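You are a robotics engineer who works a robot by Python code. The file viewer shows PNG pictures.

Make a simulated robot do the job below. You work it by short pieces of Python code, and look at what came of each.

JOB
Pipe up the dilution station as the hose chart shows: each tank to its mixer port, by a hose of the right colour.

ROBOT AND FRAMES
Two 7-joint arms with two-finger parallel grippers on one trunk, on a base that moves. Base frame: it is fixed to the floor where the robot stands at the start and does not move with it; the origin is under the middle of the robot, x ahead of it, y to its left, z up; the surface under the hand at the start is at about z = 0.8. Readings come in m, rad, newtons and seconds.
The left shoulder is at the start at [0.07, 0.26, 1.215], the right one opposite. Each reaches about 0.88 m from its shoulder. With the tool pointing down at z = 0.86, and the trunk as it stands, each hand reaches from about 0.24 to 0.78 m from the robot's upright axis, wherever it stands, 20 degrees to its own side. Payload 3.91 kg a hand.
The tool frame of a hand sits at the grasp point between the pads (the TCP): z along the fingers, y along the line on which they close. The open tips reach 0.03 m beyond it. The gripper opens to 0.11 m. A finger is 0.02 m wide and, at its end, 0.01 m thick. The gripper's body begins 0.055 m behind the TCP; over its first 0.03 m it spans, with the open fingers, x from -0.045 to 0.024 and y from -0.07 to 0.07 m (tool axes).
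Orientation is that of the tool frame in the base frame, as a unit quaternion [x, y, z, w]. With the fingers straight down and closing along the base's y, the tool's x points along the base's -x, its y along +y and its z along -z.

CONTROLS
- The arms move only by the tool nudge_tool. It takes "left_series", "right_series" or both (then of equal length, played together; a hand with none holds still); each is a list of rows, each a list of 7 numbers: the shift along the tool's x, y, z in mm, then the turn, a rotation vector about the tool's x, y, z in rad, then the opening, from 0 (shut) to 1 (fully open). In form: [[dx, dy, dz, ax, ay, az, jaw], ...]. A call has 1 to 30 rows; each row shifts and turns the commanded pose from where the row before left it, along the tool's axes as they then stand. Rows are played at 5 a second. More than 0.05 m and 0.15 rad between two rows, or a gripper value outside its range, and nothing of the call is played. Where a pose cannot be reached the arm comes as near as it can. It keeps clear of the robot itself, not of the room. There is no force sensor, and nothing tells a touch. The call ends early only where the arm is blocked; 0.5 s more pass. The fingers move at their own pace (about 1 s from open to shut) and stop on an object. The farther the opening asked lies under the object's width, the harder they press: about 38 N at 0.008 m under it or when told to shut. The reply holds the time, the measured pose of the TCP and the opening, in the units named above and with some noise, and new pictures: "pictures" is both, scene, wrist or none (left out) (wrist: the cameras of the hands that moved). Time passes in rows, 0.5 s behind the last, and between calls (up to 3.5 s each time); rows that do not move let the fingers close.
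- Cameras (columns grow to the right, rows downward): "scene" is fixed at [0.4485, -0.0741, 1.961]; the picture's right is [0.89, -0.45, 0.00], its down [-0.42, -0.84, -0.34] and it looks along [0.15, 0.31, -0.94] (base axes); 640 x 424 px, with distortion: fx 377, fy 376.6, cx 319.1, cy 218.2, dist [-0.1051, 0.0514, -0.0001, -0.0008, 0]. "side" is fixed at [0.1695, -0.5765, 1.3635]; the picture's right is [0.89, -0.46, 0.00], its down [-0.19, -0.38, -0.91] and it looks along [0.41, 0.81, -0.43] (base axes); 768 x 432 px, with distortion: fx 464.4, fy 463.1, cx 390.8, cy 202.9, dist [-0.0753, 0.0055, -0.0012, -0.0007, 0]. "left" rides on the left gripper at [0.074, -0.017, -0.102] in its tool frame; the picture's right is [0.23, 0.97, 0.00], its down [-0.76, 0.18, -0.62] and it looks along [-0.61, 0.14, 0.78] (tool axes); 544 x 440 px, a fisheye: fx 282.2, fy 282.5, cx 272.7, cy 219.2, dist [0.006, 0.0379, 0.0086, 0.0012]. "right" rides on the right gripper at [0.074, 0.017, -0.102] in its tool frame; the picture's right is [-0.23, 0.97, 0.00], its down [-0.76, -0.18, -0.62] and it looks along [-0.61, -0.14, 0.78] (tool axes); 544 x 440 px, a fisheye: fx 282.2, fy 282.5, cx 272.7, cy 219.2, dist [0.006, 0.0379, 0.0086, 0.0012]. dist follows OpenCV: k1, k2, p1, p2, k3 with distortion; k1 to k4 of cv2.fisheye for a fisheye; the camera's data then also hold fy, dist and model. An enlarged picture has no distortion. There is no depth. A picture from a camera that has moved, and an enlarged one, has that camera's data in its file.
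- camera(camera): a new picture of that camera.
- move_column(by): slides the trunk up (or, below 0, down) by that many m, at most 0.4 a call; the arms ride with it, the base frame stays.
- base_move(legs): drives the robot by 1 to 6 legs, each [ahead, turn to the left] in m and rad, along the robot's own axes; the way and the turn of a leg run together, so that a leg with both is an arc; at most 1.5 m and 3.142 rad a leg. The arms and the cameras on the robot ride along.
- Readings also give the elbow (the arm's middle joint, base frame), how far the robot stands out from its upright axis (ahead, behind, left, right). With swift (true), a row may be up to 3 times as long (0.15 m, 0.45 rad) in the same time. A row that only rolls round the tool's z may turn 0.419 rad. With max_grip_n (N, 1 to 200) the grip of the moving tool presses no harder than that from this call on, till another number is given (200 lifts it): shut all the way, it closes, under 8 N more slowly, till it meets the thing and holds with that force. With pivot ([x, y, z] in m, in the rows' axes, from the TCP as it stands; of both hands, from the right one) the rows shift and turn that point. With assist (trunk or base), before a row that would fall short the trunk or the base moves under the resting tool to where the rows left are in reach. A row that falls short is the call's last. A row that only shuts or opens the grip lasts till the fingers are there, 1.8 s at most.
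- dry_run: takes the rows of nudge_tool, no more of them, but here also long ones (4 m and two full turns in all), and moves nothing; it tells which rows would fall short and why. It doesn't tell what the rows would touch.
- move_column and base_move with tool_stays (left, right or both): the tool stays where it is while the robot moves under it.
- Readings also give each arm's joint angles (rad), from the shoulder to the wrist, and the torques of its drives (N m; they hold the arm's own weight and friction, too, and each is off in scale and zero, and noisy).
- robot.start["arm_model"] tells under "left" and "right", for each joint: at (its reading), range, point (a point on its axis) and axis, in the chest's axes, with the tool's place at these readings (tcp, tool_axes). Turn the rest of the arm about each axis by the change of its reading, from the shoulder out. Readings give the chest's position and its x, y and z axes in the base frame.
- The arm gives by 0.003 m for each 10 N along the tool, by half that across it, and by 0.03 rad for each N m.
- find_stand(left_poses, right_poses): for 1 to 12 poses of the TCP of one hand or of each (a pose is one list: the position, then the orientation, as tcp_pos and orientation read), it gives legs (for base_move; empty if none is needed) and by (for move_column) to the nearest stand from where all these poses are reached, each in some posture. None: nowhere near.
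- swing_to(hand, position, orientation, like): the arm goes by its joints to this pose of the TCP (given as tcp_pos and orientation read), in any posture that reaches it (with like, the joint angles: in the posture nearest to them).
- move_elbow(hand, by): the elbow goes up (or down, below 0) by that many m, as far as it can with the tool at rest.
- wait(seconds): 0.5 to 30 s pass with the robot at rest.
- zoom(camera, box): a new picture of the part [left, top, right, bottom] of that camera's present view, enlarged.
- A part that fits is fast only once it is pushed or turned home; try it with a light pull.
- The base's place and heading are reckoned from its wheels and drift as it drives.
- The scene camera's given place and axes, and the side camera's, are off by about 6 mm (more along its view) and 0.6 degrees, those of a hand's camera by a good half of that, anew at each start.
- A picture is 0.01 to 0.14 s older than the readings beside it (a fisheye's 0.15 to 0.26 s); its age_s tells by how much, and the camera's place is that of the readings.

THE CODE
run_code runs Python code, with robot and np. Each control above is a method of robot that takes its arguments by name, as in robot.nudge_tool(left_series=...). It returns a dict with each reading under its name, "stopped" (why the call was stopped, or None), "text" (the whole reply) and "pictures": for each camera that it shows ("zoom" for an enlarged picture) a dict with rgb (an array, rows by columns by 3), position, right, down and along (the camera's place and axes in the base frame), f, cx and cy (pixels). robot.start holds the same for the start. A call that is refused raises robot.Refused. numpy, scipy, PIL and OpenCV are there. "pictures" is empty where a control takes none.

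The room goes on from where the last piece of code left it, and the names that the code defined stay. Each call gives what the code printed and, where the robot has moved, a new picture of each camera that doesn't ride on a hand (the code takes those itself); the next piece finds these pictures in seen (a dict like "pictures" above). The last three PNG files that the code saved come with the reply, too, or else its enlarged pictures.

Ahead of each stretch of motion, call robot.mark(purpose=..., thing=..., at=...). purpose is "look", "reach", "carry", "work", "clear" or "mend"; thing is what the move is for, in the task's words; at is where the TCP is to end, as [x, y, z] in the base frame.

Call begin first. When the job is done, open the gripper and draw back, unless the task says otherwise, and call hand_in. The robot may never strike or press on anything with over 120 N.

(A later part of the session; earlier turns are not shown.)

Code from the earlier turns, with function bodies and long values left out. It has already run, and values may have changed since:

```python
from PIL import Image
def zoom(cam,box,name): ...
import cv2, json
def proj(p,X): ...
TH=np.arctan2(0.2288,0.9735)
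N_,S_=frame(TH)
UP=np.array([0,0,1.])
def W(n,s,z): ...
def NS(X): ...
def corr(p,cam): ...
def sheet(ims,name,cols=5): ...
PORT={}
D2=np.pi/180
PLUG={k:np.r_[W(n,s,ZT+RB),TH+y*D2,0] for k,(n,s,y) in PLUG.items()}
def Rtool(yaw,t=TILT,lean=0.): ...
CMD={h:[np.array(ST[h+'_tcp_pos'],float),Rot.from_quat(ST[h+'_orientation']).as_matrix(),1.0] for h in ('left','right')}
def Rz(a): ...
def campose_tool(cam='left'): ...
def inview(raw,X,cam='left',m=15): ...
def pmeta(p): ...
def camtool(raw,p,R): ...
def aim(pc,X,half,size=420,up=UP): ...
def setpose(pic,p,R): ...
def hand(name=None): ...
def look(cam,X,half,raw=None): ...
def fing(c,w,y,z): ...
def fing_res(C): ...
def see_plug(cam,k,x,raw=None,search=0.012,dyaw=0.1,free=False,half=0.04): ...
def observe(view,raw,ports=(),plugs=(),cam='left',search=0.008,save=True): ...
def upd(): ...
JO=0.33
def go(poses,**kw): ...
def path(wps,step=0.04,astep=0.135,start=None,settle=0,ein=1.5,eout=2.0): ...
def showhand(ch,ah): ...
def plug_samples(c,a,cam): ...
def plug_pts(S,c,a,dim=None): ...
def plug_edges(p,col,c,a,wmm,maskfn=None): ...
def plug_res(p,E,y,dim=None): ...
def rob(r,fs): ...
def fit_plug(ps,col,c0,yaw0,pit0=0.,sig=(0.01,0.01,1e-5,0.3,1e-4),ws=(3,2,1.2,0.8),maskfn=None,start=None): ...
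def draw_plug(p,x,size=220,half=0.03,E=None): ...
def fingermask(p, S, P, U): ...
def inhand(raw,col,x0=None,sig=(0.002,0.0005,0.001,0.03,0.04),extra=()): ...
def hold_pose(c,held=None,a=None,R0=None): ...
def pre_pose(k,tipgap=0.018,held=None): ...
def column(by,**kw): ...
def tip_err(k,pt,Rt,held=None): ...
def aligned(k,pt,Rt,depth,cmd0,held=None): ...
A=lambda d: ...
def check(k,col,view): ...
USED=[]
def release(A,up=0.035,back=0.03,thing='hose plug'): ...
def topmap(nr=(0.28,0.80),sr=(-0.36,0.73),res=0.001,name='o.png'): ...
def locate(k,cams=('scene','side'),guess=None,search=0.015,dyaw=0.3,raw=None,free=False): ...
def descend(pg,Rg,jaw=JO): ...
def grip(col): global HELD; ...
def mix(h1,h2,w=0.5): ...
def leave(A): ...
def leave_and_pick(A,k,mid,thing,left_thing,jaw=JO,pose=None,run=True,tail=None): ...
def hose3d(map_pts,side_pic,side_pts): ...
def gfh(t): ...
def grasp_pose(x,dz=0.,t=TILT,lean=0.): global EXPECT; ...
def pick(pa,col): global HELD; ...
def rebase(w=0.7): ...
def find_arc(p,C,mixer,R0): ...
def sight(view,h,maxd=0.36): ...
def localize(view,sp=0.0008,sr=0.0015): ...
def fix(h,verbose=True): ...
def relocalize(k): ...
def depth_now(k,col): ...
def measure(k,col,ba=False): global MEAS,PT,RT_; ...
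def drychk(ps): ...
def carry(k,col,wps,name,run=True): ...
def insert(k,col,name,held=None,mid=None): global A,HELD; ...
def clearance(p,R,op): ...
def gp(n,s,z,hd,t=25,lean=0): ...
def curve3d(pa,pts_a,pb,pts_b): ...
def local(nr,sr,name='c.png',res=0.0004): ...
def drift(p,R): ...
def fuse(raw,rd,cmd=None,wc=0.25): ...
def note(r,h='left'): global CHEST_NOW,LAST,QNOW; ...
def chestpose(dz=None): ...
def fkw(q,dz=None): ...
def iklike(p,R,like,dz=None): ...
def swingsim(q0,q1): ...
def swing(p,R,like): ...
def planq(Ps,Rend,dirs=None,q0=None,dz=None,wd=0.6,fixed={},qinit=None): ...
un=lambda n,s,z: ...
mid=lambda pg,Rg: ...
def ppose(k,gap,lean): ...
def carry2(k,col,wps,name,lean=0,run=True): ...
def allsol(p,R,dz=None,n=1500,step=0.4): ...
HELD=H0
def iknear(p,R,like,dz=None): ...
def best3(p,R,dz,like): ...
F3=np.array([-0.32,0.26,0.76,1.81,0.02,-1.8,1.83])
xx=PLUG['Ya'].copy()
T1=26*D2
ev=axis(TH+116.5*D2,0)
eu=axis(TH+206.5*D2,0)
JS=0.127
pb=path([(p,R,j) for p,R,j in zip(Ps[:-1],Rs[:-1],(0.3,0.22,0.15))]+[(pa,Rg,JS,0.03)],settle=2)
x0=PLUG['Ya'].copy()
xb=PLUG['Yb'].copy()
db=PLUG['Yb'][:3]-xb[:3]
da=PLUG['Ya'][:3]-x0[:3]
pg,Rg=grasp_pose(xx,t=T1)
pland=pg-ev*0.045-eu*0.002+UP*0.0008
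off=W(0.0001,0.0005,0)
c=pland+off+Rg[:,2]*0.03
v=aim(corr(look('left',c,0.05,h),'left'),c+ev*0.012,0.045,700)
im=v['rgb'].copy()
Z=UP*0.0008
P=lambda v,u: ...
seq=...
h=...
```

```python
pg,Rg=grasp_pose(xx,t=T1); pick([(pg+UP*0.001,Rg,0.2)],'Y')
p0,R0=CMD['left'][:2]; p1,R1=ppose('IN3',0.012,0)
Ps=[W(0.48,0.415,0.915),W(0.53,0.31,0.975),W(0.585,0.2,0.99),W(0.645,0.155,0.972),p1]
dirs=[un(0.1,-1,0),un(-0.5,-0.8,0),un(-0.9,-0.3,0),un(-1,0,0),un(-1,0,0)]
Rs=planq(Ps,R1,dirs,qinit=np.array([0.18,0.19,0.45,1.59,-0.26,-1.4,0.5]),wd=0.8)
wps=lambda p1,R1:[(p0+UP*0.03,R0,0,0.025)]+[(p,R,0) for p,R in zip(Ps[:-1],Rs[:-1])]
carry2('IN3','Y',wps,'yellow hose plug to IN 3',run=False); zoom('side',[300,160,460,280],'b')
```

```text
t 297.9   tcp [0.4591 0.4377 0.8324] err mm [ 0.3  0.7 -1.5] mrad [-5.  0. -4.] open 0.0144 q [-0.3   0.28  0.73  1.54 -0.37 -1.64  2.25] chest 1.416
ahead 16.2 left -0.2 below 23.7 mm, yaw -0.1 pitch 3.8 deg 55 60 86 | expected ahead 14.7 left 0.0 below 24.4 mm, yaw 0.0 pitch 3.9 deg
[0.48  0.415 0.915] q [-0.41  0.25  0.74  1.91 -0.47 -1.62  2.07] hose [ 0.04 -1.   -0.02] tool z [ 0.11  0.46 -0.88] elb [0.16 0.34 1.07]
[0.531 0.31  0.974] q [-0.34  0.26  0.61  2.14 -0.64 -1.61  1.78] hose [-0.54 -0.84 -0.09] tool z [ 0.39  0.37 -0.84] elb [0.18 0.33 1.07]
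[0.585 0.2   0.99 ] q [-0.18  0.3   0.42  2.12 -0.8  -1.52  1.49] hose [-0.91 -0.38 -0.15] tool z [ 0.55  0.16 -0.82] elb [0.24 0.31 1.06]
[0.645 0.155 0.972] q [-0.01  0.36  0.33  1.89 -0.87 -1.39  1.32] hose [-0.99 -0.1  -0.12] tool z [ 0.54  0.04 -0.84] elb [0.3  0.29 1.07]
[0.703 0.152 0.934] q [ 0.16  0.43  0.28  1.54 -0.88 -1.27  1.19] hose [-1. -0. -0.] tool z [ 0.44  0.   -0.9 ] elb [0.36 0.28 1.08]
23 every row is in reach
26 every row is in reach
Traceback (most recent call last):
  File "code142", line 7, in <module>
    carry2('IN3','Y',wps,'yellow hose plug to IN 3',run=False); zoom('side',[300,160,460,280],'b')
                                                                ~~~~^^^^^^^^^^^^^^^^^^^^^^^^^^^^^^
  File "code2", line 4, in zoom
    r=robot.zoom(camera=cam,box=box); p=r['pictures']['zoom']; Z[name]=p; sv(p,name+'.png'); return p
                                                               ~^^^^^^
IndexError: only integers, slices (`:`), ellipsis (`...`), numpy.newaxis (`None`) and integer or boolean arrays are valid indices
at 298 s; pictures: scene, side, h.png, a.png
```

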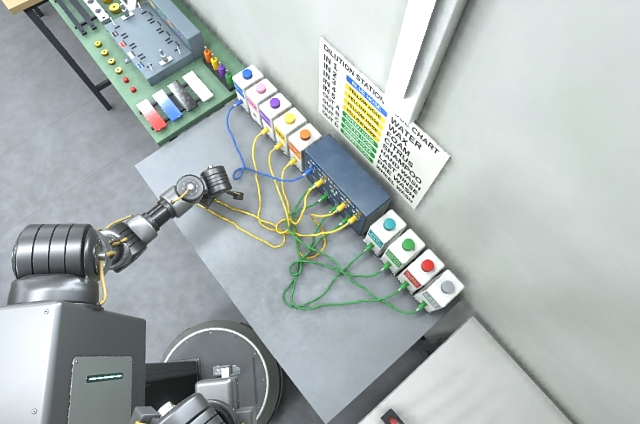

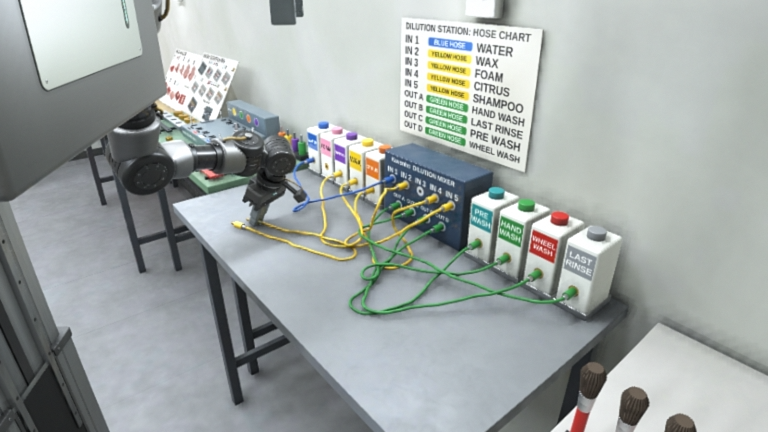

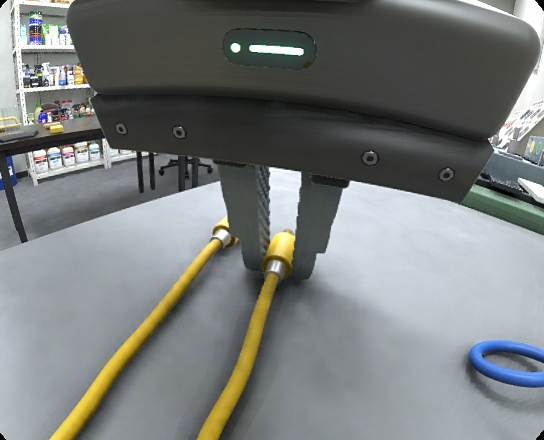

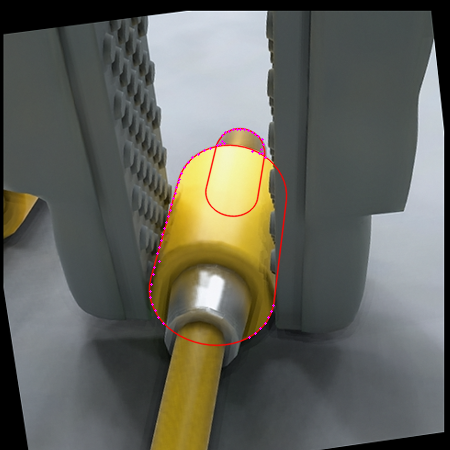

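```python
Z={}
import dis,types
used=set()
def gl(co):
    for ins in dis.get_instructions(co):
        if ins.opname=='LOAD_GLOBAL': used.add(ins.argval)
    for cc in co.co_consts:
        if isinstance(cc,types.CodeType): gl(cc)
for nm,ff in list(globals().items()):
    if isinstance(ff,types.FunctionType) and ff.__code__.co_filename.startswith('code') and ff.__name__!='<lambda>': gl(ff.__code__)
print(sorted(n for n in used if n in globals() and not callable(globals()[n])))
zoom('side',[300,160,460,280],'b'); topmap()
```

```text
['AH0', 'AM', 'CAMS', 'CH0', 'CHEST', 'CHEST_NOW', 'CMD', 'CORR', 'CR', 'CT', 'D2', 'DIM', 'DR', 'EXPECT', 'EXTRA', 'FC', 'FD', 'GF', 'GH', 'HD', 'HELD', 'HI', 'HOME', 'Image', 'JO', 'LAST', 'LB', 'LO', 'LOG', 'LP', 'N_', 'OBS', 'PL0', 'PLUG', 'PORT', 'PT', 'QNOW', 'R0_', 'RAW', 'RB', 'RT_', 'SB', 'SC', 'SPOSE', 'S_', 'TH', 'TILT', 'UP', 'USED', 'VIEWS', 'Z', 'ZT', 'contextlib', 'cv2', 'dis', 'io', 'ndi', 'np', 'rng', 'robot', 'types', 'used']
at 298 s; pictures: b.png, o.png
```

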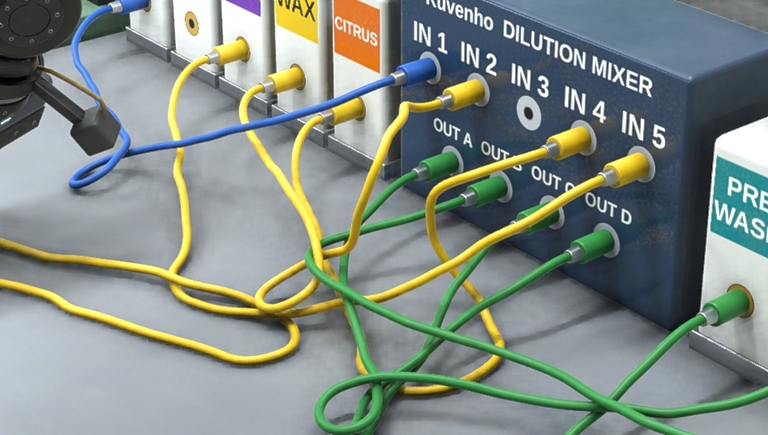

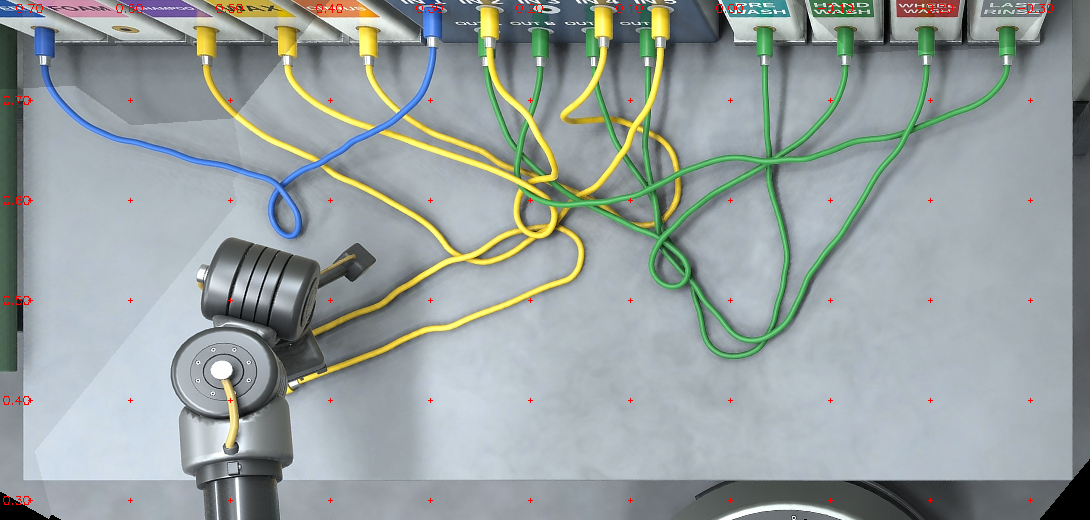

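```python
carry2('IN3','Y',wps,'yellow hose plug to IN 3'); topmap()
```

```text
23 every row is in reach
26 every row is in reach
t 302.6   tcp [0.7067 0.1551 0.9342] err mm [2.5 2.8 0.3] mrad [ -2.   1. -13.] open 0.0144 q [ 0.17  0.47  0.26  1.53 -0.93 -1.24  1.29] chest 1.416
IN1(0.69) [2.2 0.3] | IN2(0.31) [2.2 0.3] | IN3(0.38) [2.3 0.3] | IN4(0.47) [2.5 0.3] | IN5(0.51) [2.7 0.4] | A(0.43) [2.3 0.4] | C(0.71) [2.5 0.5] | D(0.67) [2.6 0.6] | CITRUS(0.44) [2.5 0.1] | WAX(0.68) [2.9 0. ] | PRE(0.62) [3.1 0.6]
localize n 11 d mm [-0.37 -2.25 -0.14] mrad [ 1.3 -0.1  1.4] cost 10.9
true-cmd [2.  0.4 0.2] [  0.  -1. -11.]
now   ahead 16.0 left -0.1 below 23.7 mm, yaw 0.5 pitch 3.3 deg 58 63 86
grasp ahead 16.2 left -0.2 below 23.7 mm, yaw -0.1 pitch 3.8 deg
tip to port: n -9.9 s 0.71 z 0.27 mm; yaw 0.57 pitch 0.03 deg
tip to port: n -10.1 s 1.04 z 0.05 mm; yaw 1.17 pitch -0.48 deg
at 303 s; pictures: scene, side, h.png, a.png, o.png
```

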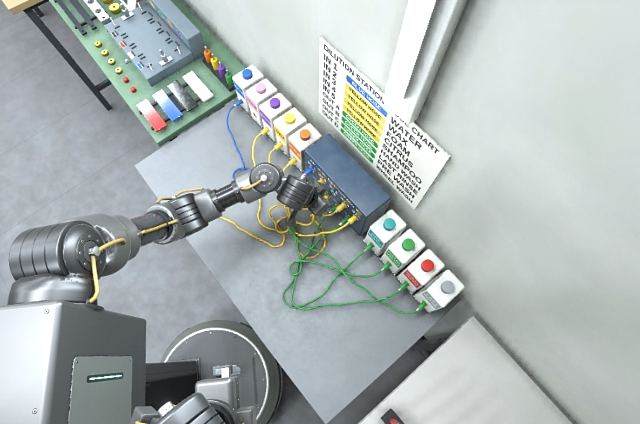

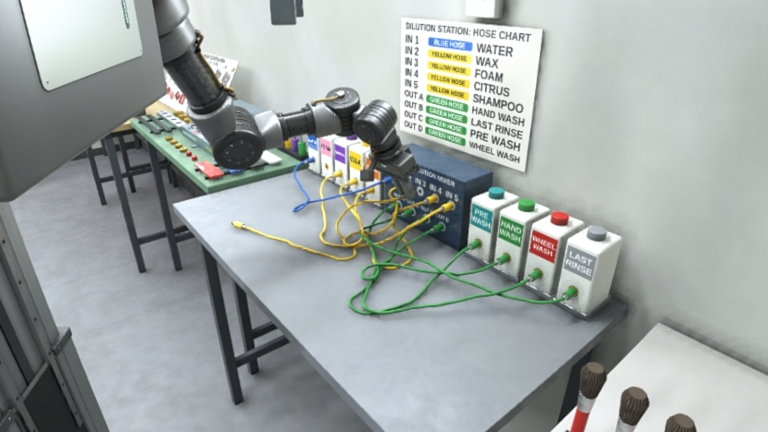

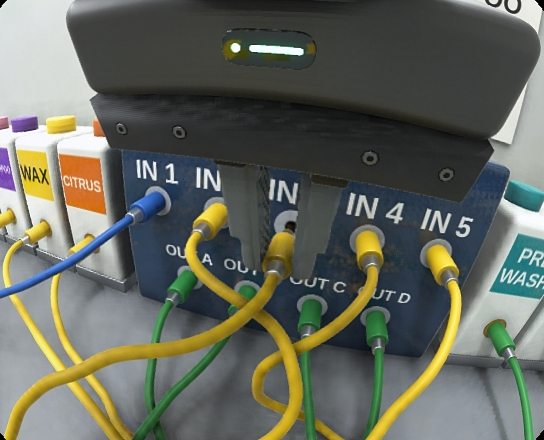

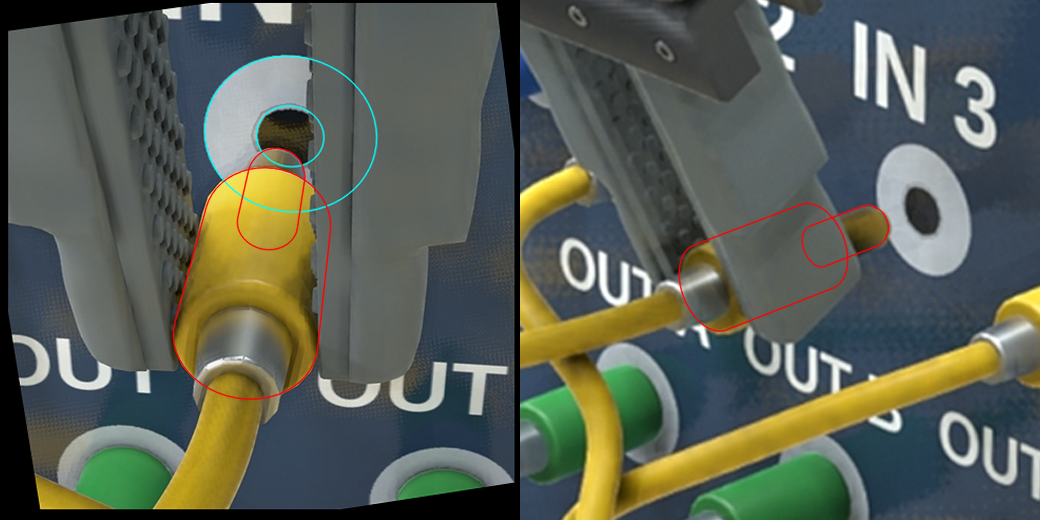

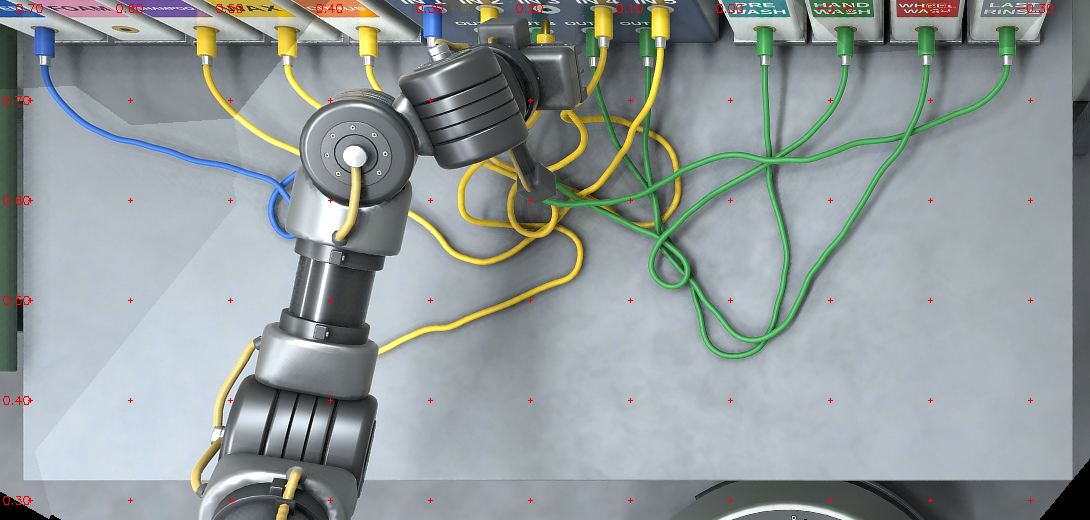

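```python
ok=insert('IN3','Y','IN 3',mix(HELD,MEAS)); print(ok)
if ok: USED.append('IN3')
topmap()
```

```text
tip to port: n -10.0 s 0.88 z 0.16 mm; yaw 0.87 pitch -0.22 deg
t 305.2   tcp [0.7313 0.1535 0.9355] err mm [-5.9  1.   1.7] mrad [-3. 10. 10.] open 0.0144 q [ 0.24  0.5   0.2   1.42 -0.88 -1.2   1.23] chest 1.415
tip to port: n 14.4 s -0.10 z 0.14 mm; yaw -0.37 pitch -0.53 deg
   ports seen 10 torques [15.01, 12.78, 5.05, 6.93, 2.26, 0.97, 0.15]
t 306.3   tcp [0.7309 0.1535 0.9351] err mm [2.9 1.  1.3] mrad [-2. -7.  5.] open 0.0144 q [ 0.22  0.51  0.2   1.45 -0.86 -1.19  1.23] chest 1.415
tip to port: n 14.3 s -0.09 z 0.29 mm; yaw -0.24 pitch 0.31 deg
   ports seen 11 torques [8.24, 8.82, 2.09, 4.69, 0.19, -0.25, 0.15]
HOLDS
True
at 306 s; pictures: scene, side, a.png, o.png
```

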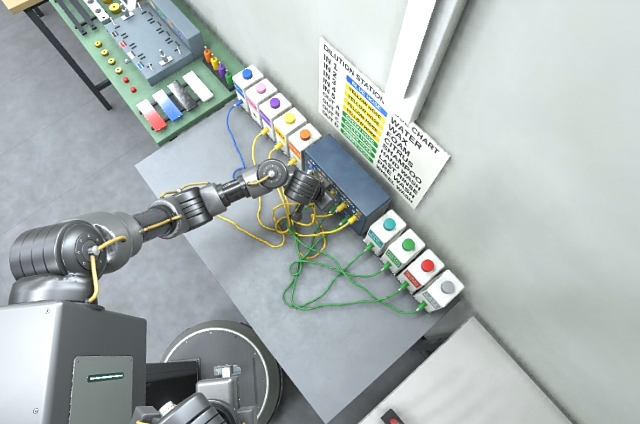

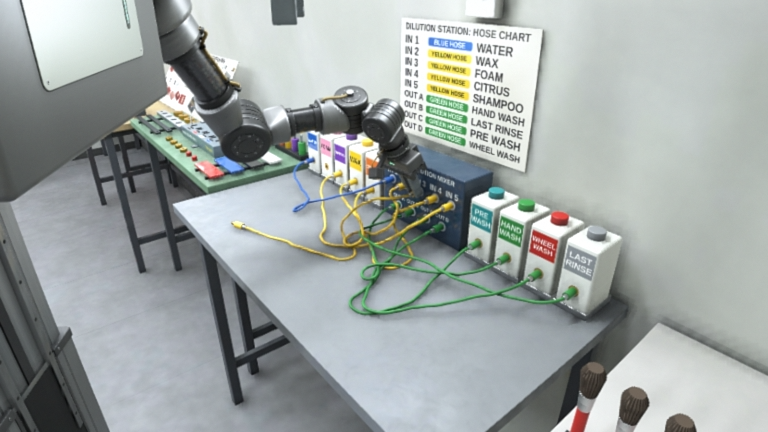

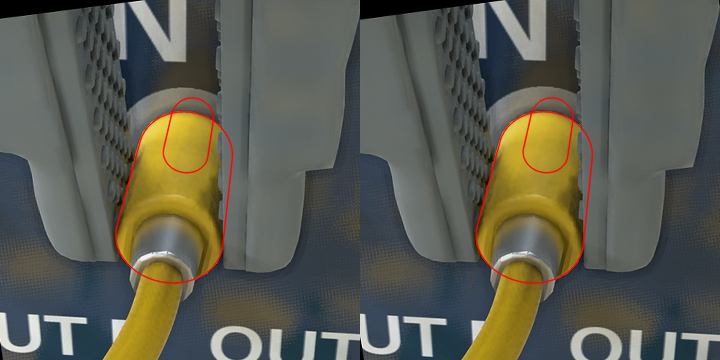

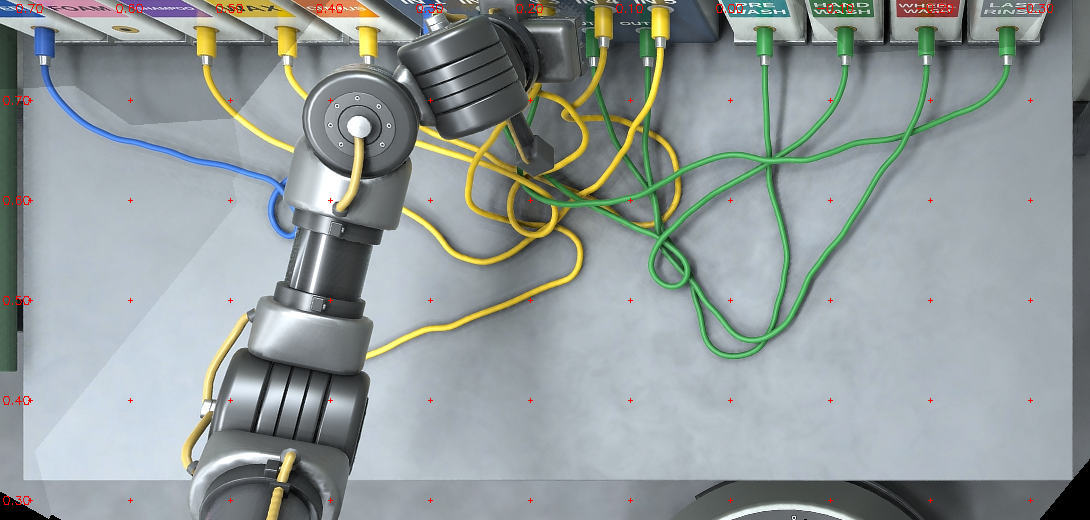

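```python
locate('Yb',cams=('side',),guess=(0.408,0.445,118),search=0.02,dyaw=0.35)
xx=PLUG['Yb'].copy(); hd=(xx[3]-TH)/D2
for da in (0,-10,-15):
    best3(*gp(*NS(xx[:3]),hd+da,26),0.2,F3); p,R=gp(*NS(xx[:3]),hd+da,26); best3(p+UP*0.04,R,0.2,F3)
```

```text
Yb side [0.4115 0.4513 0.8076] heading 109.7 q 0.88
Yb joint [0.4115 0.4512 0.8076] heading 109.8 pitch -0.0 86 97
    [-0.44  0.22  0.63  1.66  0.03 -1.58  1.89] m 0.43 err 0.0 elb [0.14 0.34 1.07]
    [-0.45  0.21  0.69  1.8   0.   -1.7   1.86] m 0.31 err 0.0 elb [0.14 0.34 1.08]
    [-0.49  0.22  0.61  1.7  -0.02 -1.51  1.82] m 0.50 err 0.0 elb [0.13 0.35 1.08]
    [-0.49  0.2   0.68  1.84 -0.03 -1.62  1.76] m 0.39 err 0.0 elb [0.12 0.34 1.08]
    [-0.51  0.22  0.6   1.72 -0.05 -1.46  1.79] m 0.54 err 0.0 elb [0.12 0.35 1.09]
    [-0.52  0.19  0.67  1.85 -0.03 -1.58  1.69] m 0.43 err 0.0 elb [0.11 0.34 1.08]
at 306 s; pictures: a.png
```

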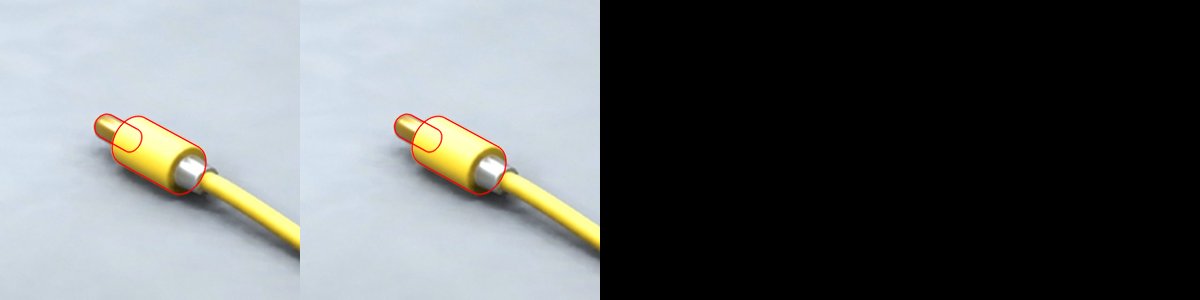

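```python
rows,wps,s0=leave(A); xx=PLUG['Yb'].copy(); xx[3]-=6*D2; T1=28*D2; pg,Rg=grasp_pose(xx,t=T1); pa=pg+UP*0.035
Ps=[W(0.625,0.205,0.995),W(0.53,0.31,0.965),W(0.455,0.40,0.91),pa]
Rs=planq(Ps,Rg,None,q0=iknear(wps[-1][0],wps[-1][1],QNOW),qinit=F3)
pb=path(wps+[(p,R,JO) for p,R in zip(Ps[:-1],Rs[:-1])]+[(pa,Rg,JO,0.03)],start=s0,settle=2)
if drychk(rows+pb+[(pg,Rg,JO)]):
    i=next(i for i,q in enumerate(pb) if q[0][2]-s0[0][2]>0.035)+1
    robot.mark(purpose='clear',thing='plug in IN 3',at=pb[i-1][0].tolist()); r=go(rows+pb[:i])
    robot.mark(purpose='reach',thing='second plug of the last yellow hose',at=pg.tolist()); r=go(pb[i:])
    h=hand('h'); x0=PLUG['Yb'].copy(); locate('Yb',cams=('left',),raw=h); print('hand cam - fixed cams',NS(PLUG['Yb'][:3]-x0[:3])*1e3, 'tcp-cmd',NS(h['tcp'][0]-CMD['left'][0])*1e3); topmap()
```

```text
[0.625 0.205 0.995] q [ 0.01  0.21  0.61  2.   -1.05 -1.55  1.39] hose [-0.94 -0.33 -0.12] tool z [ 0.53  0.15 -0.83] elb [0.27 0.25 1.05]
[0.53  0.31  0.965] q [-0.27  0.18  0.71  2.11 -0.83 -1.61  1.7 ] hose [-0.62 -0.78 -0.07] tool z [ 0.38  0.35 -0.86] elb [0.18 0.3  1.05]
[0.455 0.4   0.91 ] q [-0.43  0.19  0.77  1.97 -0.61 -1.61  1.98] hose [-0.12 -0.99 -0.01] tool z [ 0.11  0.45 -0.89] elb [0.13 0.33 1.07]
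[0.414 0.438 0.867] q [-0.45  0.2   0.77  1.79 -0.47 -1.65  2.16] hose [ 0.24 -0.97 -0.02] tool z [-0.11  0.45 -0.88] elb [0.13 0.34 1.08]
22 every row is in reach
t 308.4   tcp [0.6936 0.1547 0.9745] err mm [ 0.   2.1 -0.3] mrad [-1. -1.  5.] open 0.0366 q [ 0.25  0.3   0.56  1.64 -1.33 -1.44  1.34] chest 1.415
t 311.7   tcp [0.4152 0.4398 0.867 ] err mm [ 0.4  1.9 -0.8] mrad [ 1. -1. -3.] open 0.0366 q [-0.41  0.19  0.85  1.77 -0.73 -1.66  2.33] chest 1.416
Yb left [0.4117 0.4517 0.8076] heading 110.9 q 0.89
Yb joint [0.4116 0.4519 0.8076] heading 110.9 pitch -0.4 83 93
hand cam - fixed cams [ 0.1141  0.6506 -0.0044] tcp-cmd [ 0.1742  1.3539 -0.8854]
at 312 s; pictures: scene, side, h.png, a.png, o.png
```

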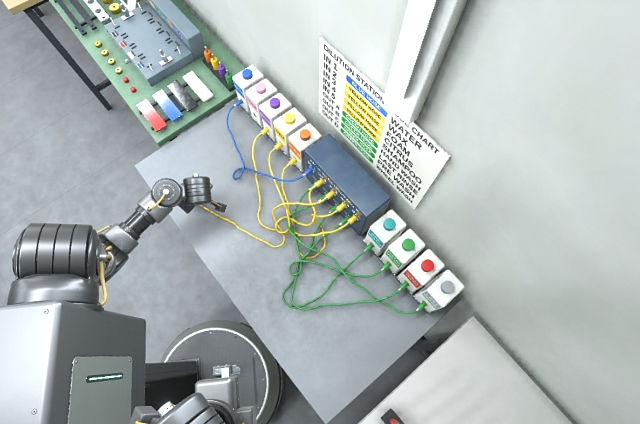

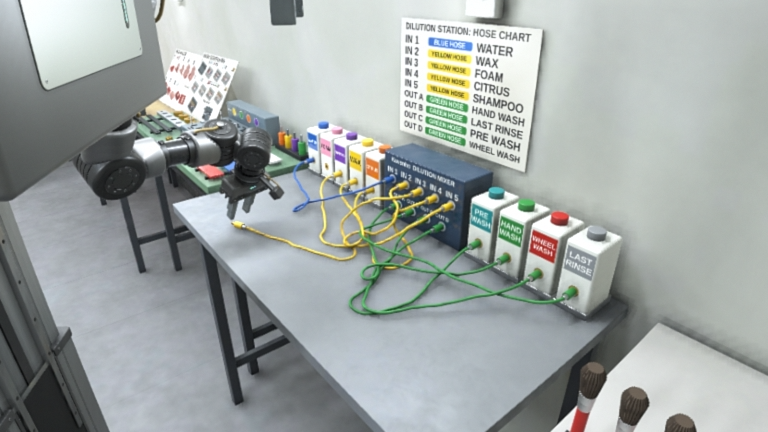

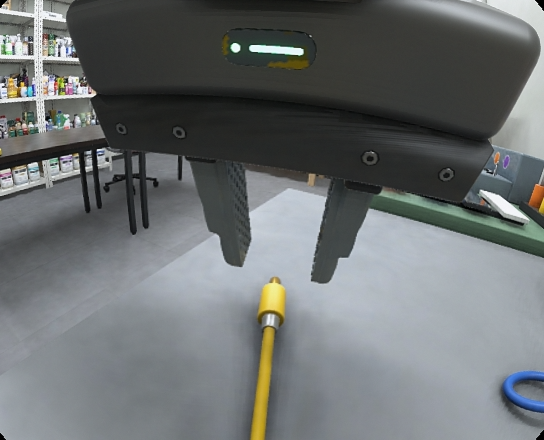

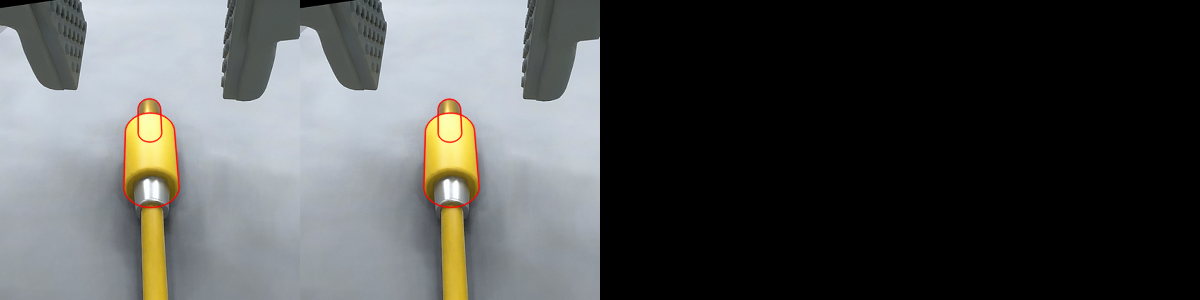

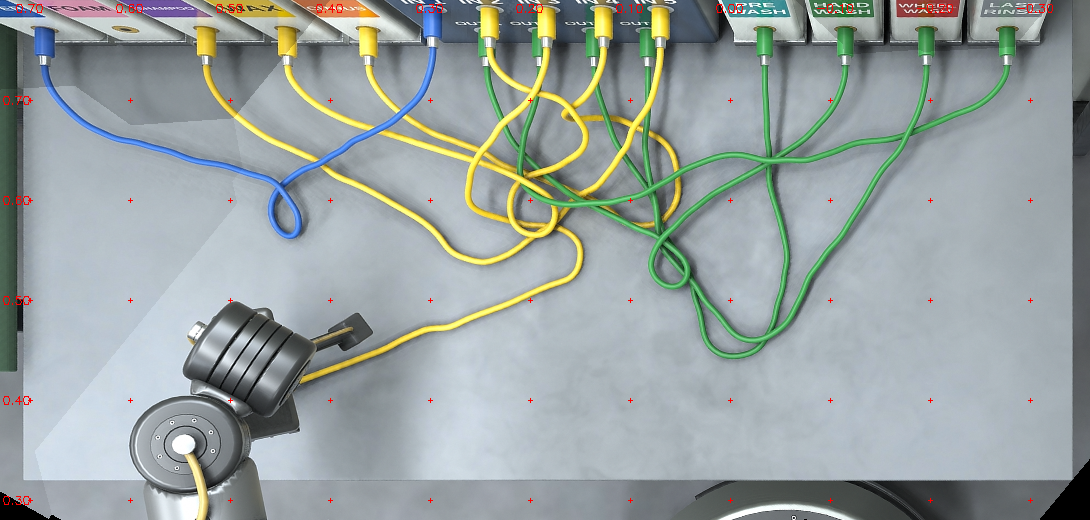

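```python
pg,Rg=grasp_pose(xx,t=T1); pg=pg-S_*0.0007+UP*0.0013
pick(path([(pg,Rg,JO,0.014)],settle=1),'Y')
p0,R0=CMD['left'][:2]; p1,R1=ppose('FOAM',0.012,26)
Ps=[W(0.45,0.475,0.905),W(0.53,0.535,0.935),W(0.61,0.562,0.92),W(0.665,0.566,0.89),p1]
dirs=[un(0,-1,0),un(-0.4,-0.9,0),un(-0.85,-0.5,0),un(-1,-0.1,0),un(-1,0,0)]
Rs=planq(Ps,R1,dirs,qinit=np.array([0.1,0.7,0.8,0.8,-0.3,-0.8,0.0]),wd=0.8)
wps=lambda p1,R1:[(p0+UP*0.03+N_*0.004+S_*0.006,R0,0,0.025)]+[(p,R,0) for p,R in zip(Ps[:-1],Rs[:-1])]
carry2('FOAM','Y',wps,'yellow hose plug to the FOAM tank',lean=26,run=False)
```

```text
t 313.5   tcp [0.4162 0.4411 0.8332] err mm [ 1.5  3.9 -0.9] mrad [-1. -2. -0.] open 0.0145 q [-0.46  0.28  0.7   1.65 -0.66 -1.55  2.44] chest 1.416
ahead 14.5 left -0.3 below 25.3 mm, yaw -0.9 pitch 1.8 deg 57 60 85 | expected ahead 14.6 left 0.0 below 24.7 mm, yaw 0.0 pitch 2.0 deg
[0.45  0.475 0.904] q [-0.55  0.37  0.71  1.82 -0.58 -1.56  2.11] hose [-0.1  -0.99 -0.11] tool z [ 0.04  0.57 -0.82] elb [0.15 0.4  1.11]
[0.53  0.535 0.935] q [-0.55  0.6   0.66  1.66 -0.5  -1.4   1.68] hose [-0.51 -0.84 -0.17] tool z [ 0.16  0.62 -0.77] elb [0.2  0.45 1.15]
[0.61  0.562 0.92 ] q [-0.47  0.8   0.49  1.37 -0.45 -1.11  1.28] hose [-0.85 -0.52 -0.08] tool z [ 0.28  0.58 -0.77] elb [0.27 0.47 1.18]
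[0.665 0.566 0.89 ] q [-0.31  0.89  0.29  1.08 -0.39 -0.79  0.97] hose [-0.98 -0.21 -0.  ] tool z [ 0.38  0.48 -0.79] elb [0.32 0.46 1.19]
[0.703 0.565 0.874] q [-0.15  0.92  0.13  0.86 -0.34 -0.55  0.76] hose [-1. -0. -0.] tool z [ 0.47  0.39 -0.79] elb [0.36 0.44 1.19]
20 every row is in reach
23 every row is in reach
at 314 s; pictures: scene, side, h.png, a.png
```

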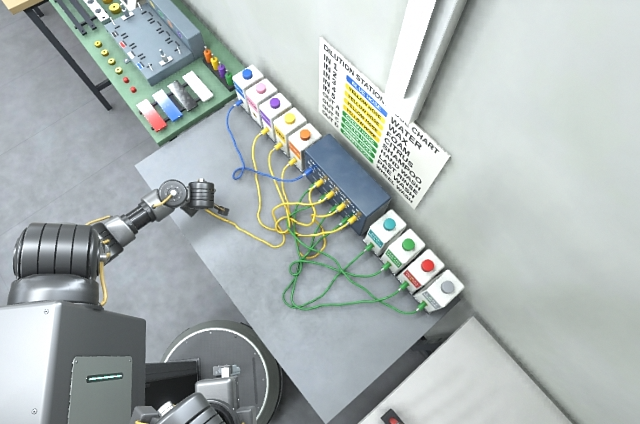

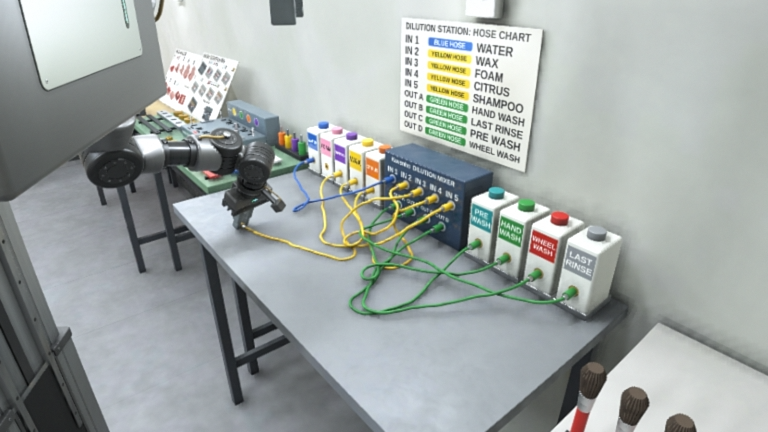

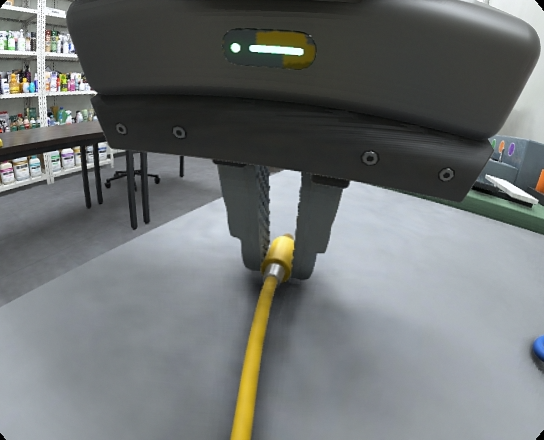

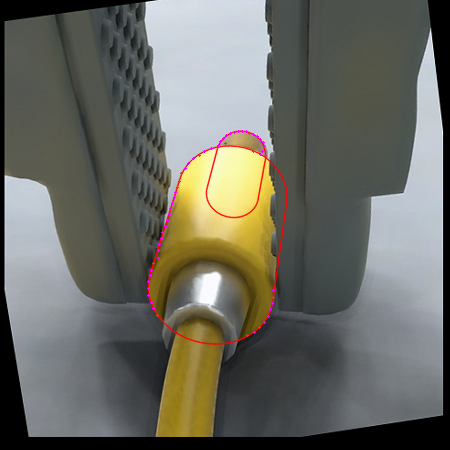

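```python
carry2('FOAM','Y',wps,'yellow hose plug to the FOAM tank',lean=26); topmap()
```

```text
20 every row is in reach
23 every row is in reach
t 317.6   tcp [0.706  0.5702 0.8727] err mm [0.8 4.4 0.5] mrad [ 3.  2. -1.] open 0.0144 q [-0.12  1.05 -0.21  0.84 -0.35 -0.44  1.08] chest 1.414
WAX(0.58) [ 2.8 -0.5] | FOAM(0.37) [ 2.8 -0.5] | WATER(0.64) [ 2.8 -0.6]
localize n 3 d mm [ 0.02 -2.63  0.52] mrad [ 0.6 -0.4  0.5] cost 12.2
true-cmd [1.4 0.9 0.9] [2. 1. 1.]
now   ahead 14.6 left -0.2 below 25.6 mm, yaw -0.3 pitch 1.9 deg 55 60 85
grasp ahead 14.5 left -0.3 below 25.3 mm, yaw -0.9 pitch 1.8 deg
tip to port: n -10.7 s 0.89 z 0.79 mm; yaw -0.04 pitch -0.10 deg
tip to port: n -10.6 s 1.34 z 0.72 mm; yaw 0.44 pitch 0.18 deg
at 318 s; pictures: scene, side, h.png, a.png, o.png
```

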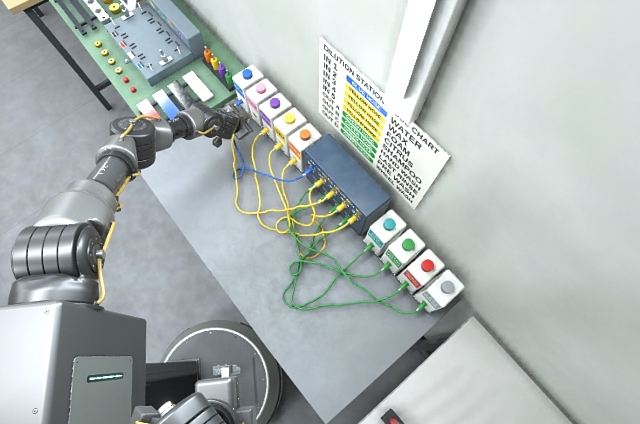

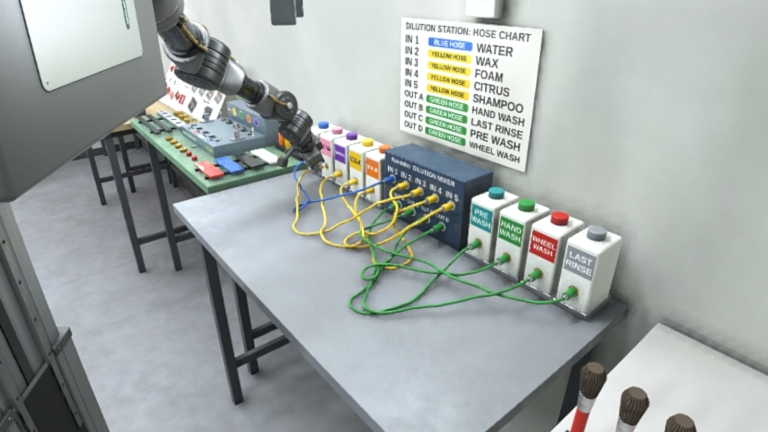

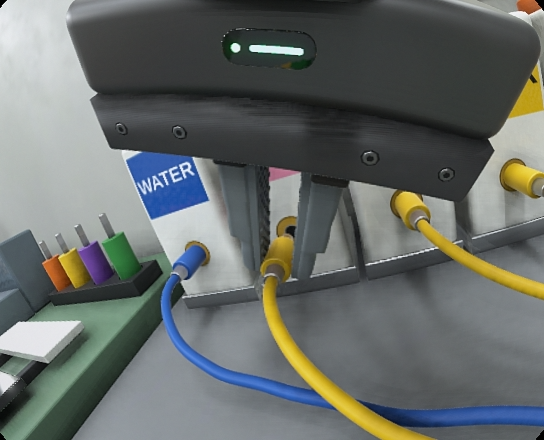

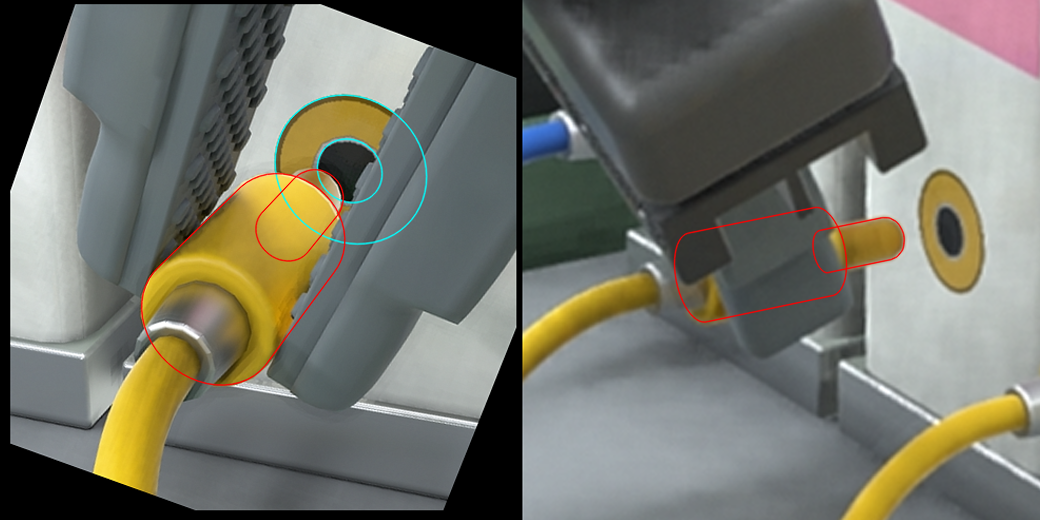

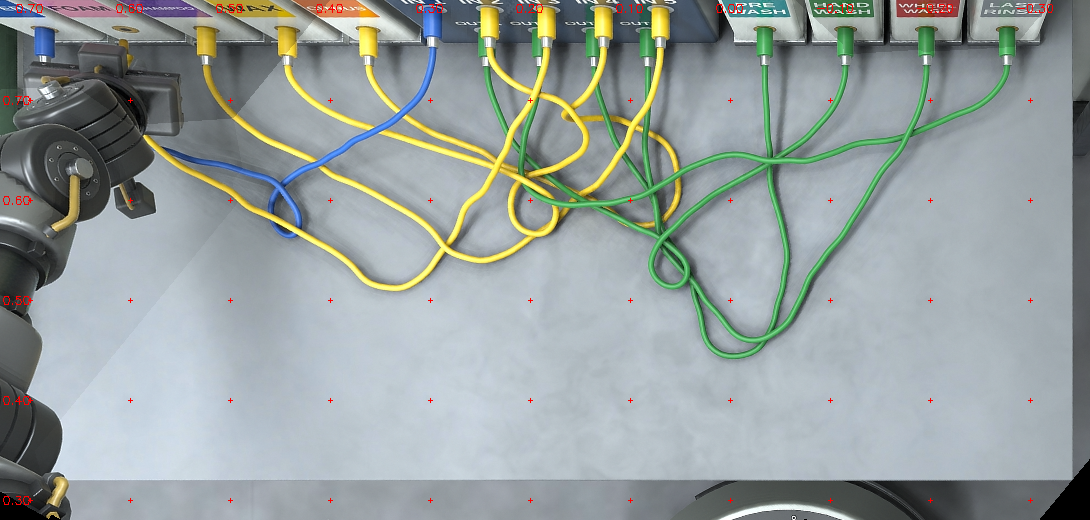

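```python
ok=insert('FOAM','Y','the FOAM tank',mix(HELD,MEAS),mid=True); print(ok)
if ok: USED.append('FOAM')
print(len(USED),USED)
```

```text
tip to port: n -10.6 s 1.11 z 0.75 mm; yaw 0.20 pitch 0.04 deg
t 318.7   tcp [0.7132 0.568  0.871 ] err mm [ 0.   2.2 -1.3] mrad [ 2. -0.  3.] open 0.0144 q [-0.08  1.04 -0.22  0.8  -0.34 -0.43  1.05] chest 1.414
ports 4 tip to port: n -4.5 s -0.26 z -0.96 mm; yaw -0.24 pitch 0.00 deg
t 321.0   tcp [0.7312 0.5674 0.874 ] err mm [-7.5  1.5  0.7] mrad [-0.  5. 11.] open 0.0144 q [ 0.09  1.   -0.28  0.63 -0.36 -0.39  0.94] chest 1.413
tip to port: n 14.1 s -0.43 z 0.26 mm; yaw -0.14 pitch -0.50 deg
   ports seen 2 torques [9.41, 24.51, 5.64, 2.99, 3.56, 1.02, 0.26]
t 322.1   tcp [0.7308 0.5674 0.8735] err mm [1.4 1.5 0.2] mrad [-3. -7.  6.] open 0.0144 q [ 0.04  1.02 -0.26  0.69 -0.35 -0.4   0.97] chest 1.413
tip to port: n 14.2 s -0.48 z 0.32 mm; yaw -0.20 pitch 0.25 deg
   ports seen 2 torques [3.98, 19.62, 3.41, -0.3, 0.72, -0.37, 0.16]
HOLDS
True
18 ['PRE', 'C', 'D', 'SHAMPOO', 'IN5', 'CITRUS', 'IN4', 'A', 'B', 'WAX', 'IN2', 'HAND', 'IN1', 'WATER', 'LAST', 'WHEEL', 'IN3', 'FOAM']
at 322 s; pictures: scene, side, a.png
```

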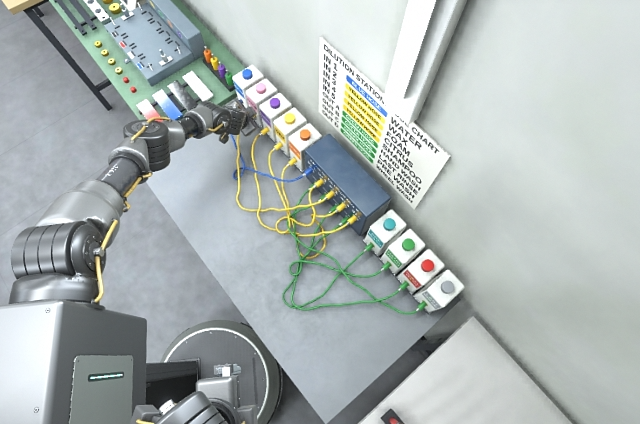

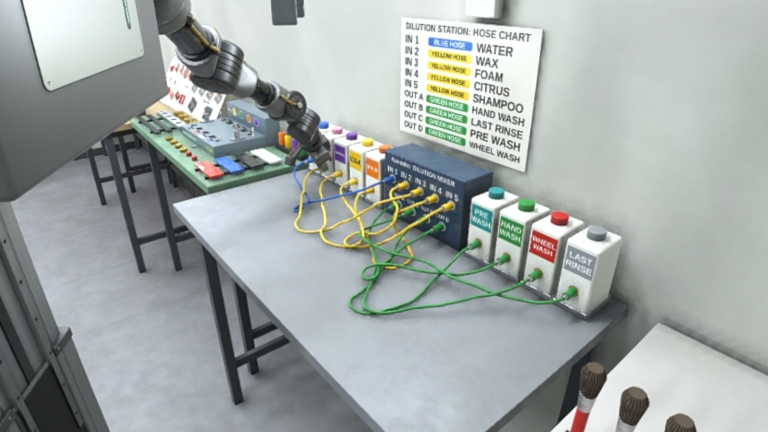

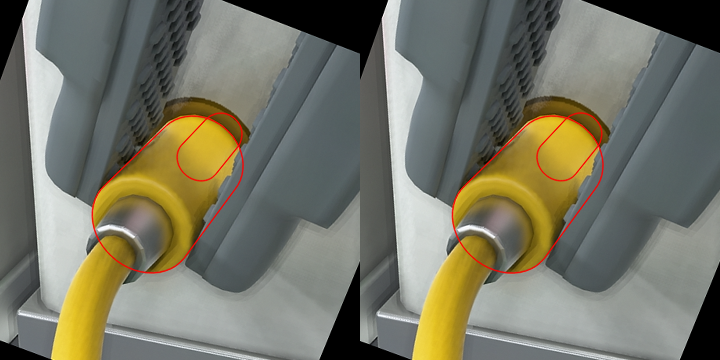

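```python
rows,wps,s0=leave(A); pe=W(0.52,0.55,1.05); Re=Rtool(TH+5*D2,15*D2,10*D2)
pl=path([(s0[0]-s0[1][:,2]*0.024,s0[1],JO,0.015),(W(0.66,0.545,0.95),s0[1],0.5,0.035),(pe,Re,1.0)],start=s0,settle=1)
if drychk(rows+pl):
    robot.mark(purpose='clear',thing='plug in the FOAM tank',at=pe.tolist()); r=go(rows+pl)
ims=[]
for k in PORT:
    v=aim(corr(look('side',PORT[k],0.05),'side'),PORT[k]-N_*0.012,0.028,250); im=v['rgb'].copy(); cv2.putText(im,k,(4,18),0,0.6,(255,0,0),2); ims.append(im)
sheet(ims,'a.png',6); topmap(); zoom('side',[390,10,560,180],'b')
```

```text
13 every row is in reach
t 325.4   tcp [0.5198 0.5507 1.0486] err mm [-0.2  0.7 -1.4] mrad [-0. -0.  3.] open 0.1101 q [-1.03  0.9   1.15  1.74 -1.4  -0.54  1.69] chest 1.415
at 325 s; pictures: scene, side, a.png, o.png, b.png
```

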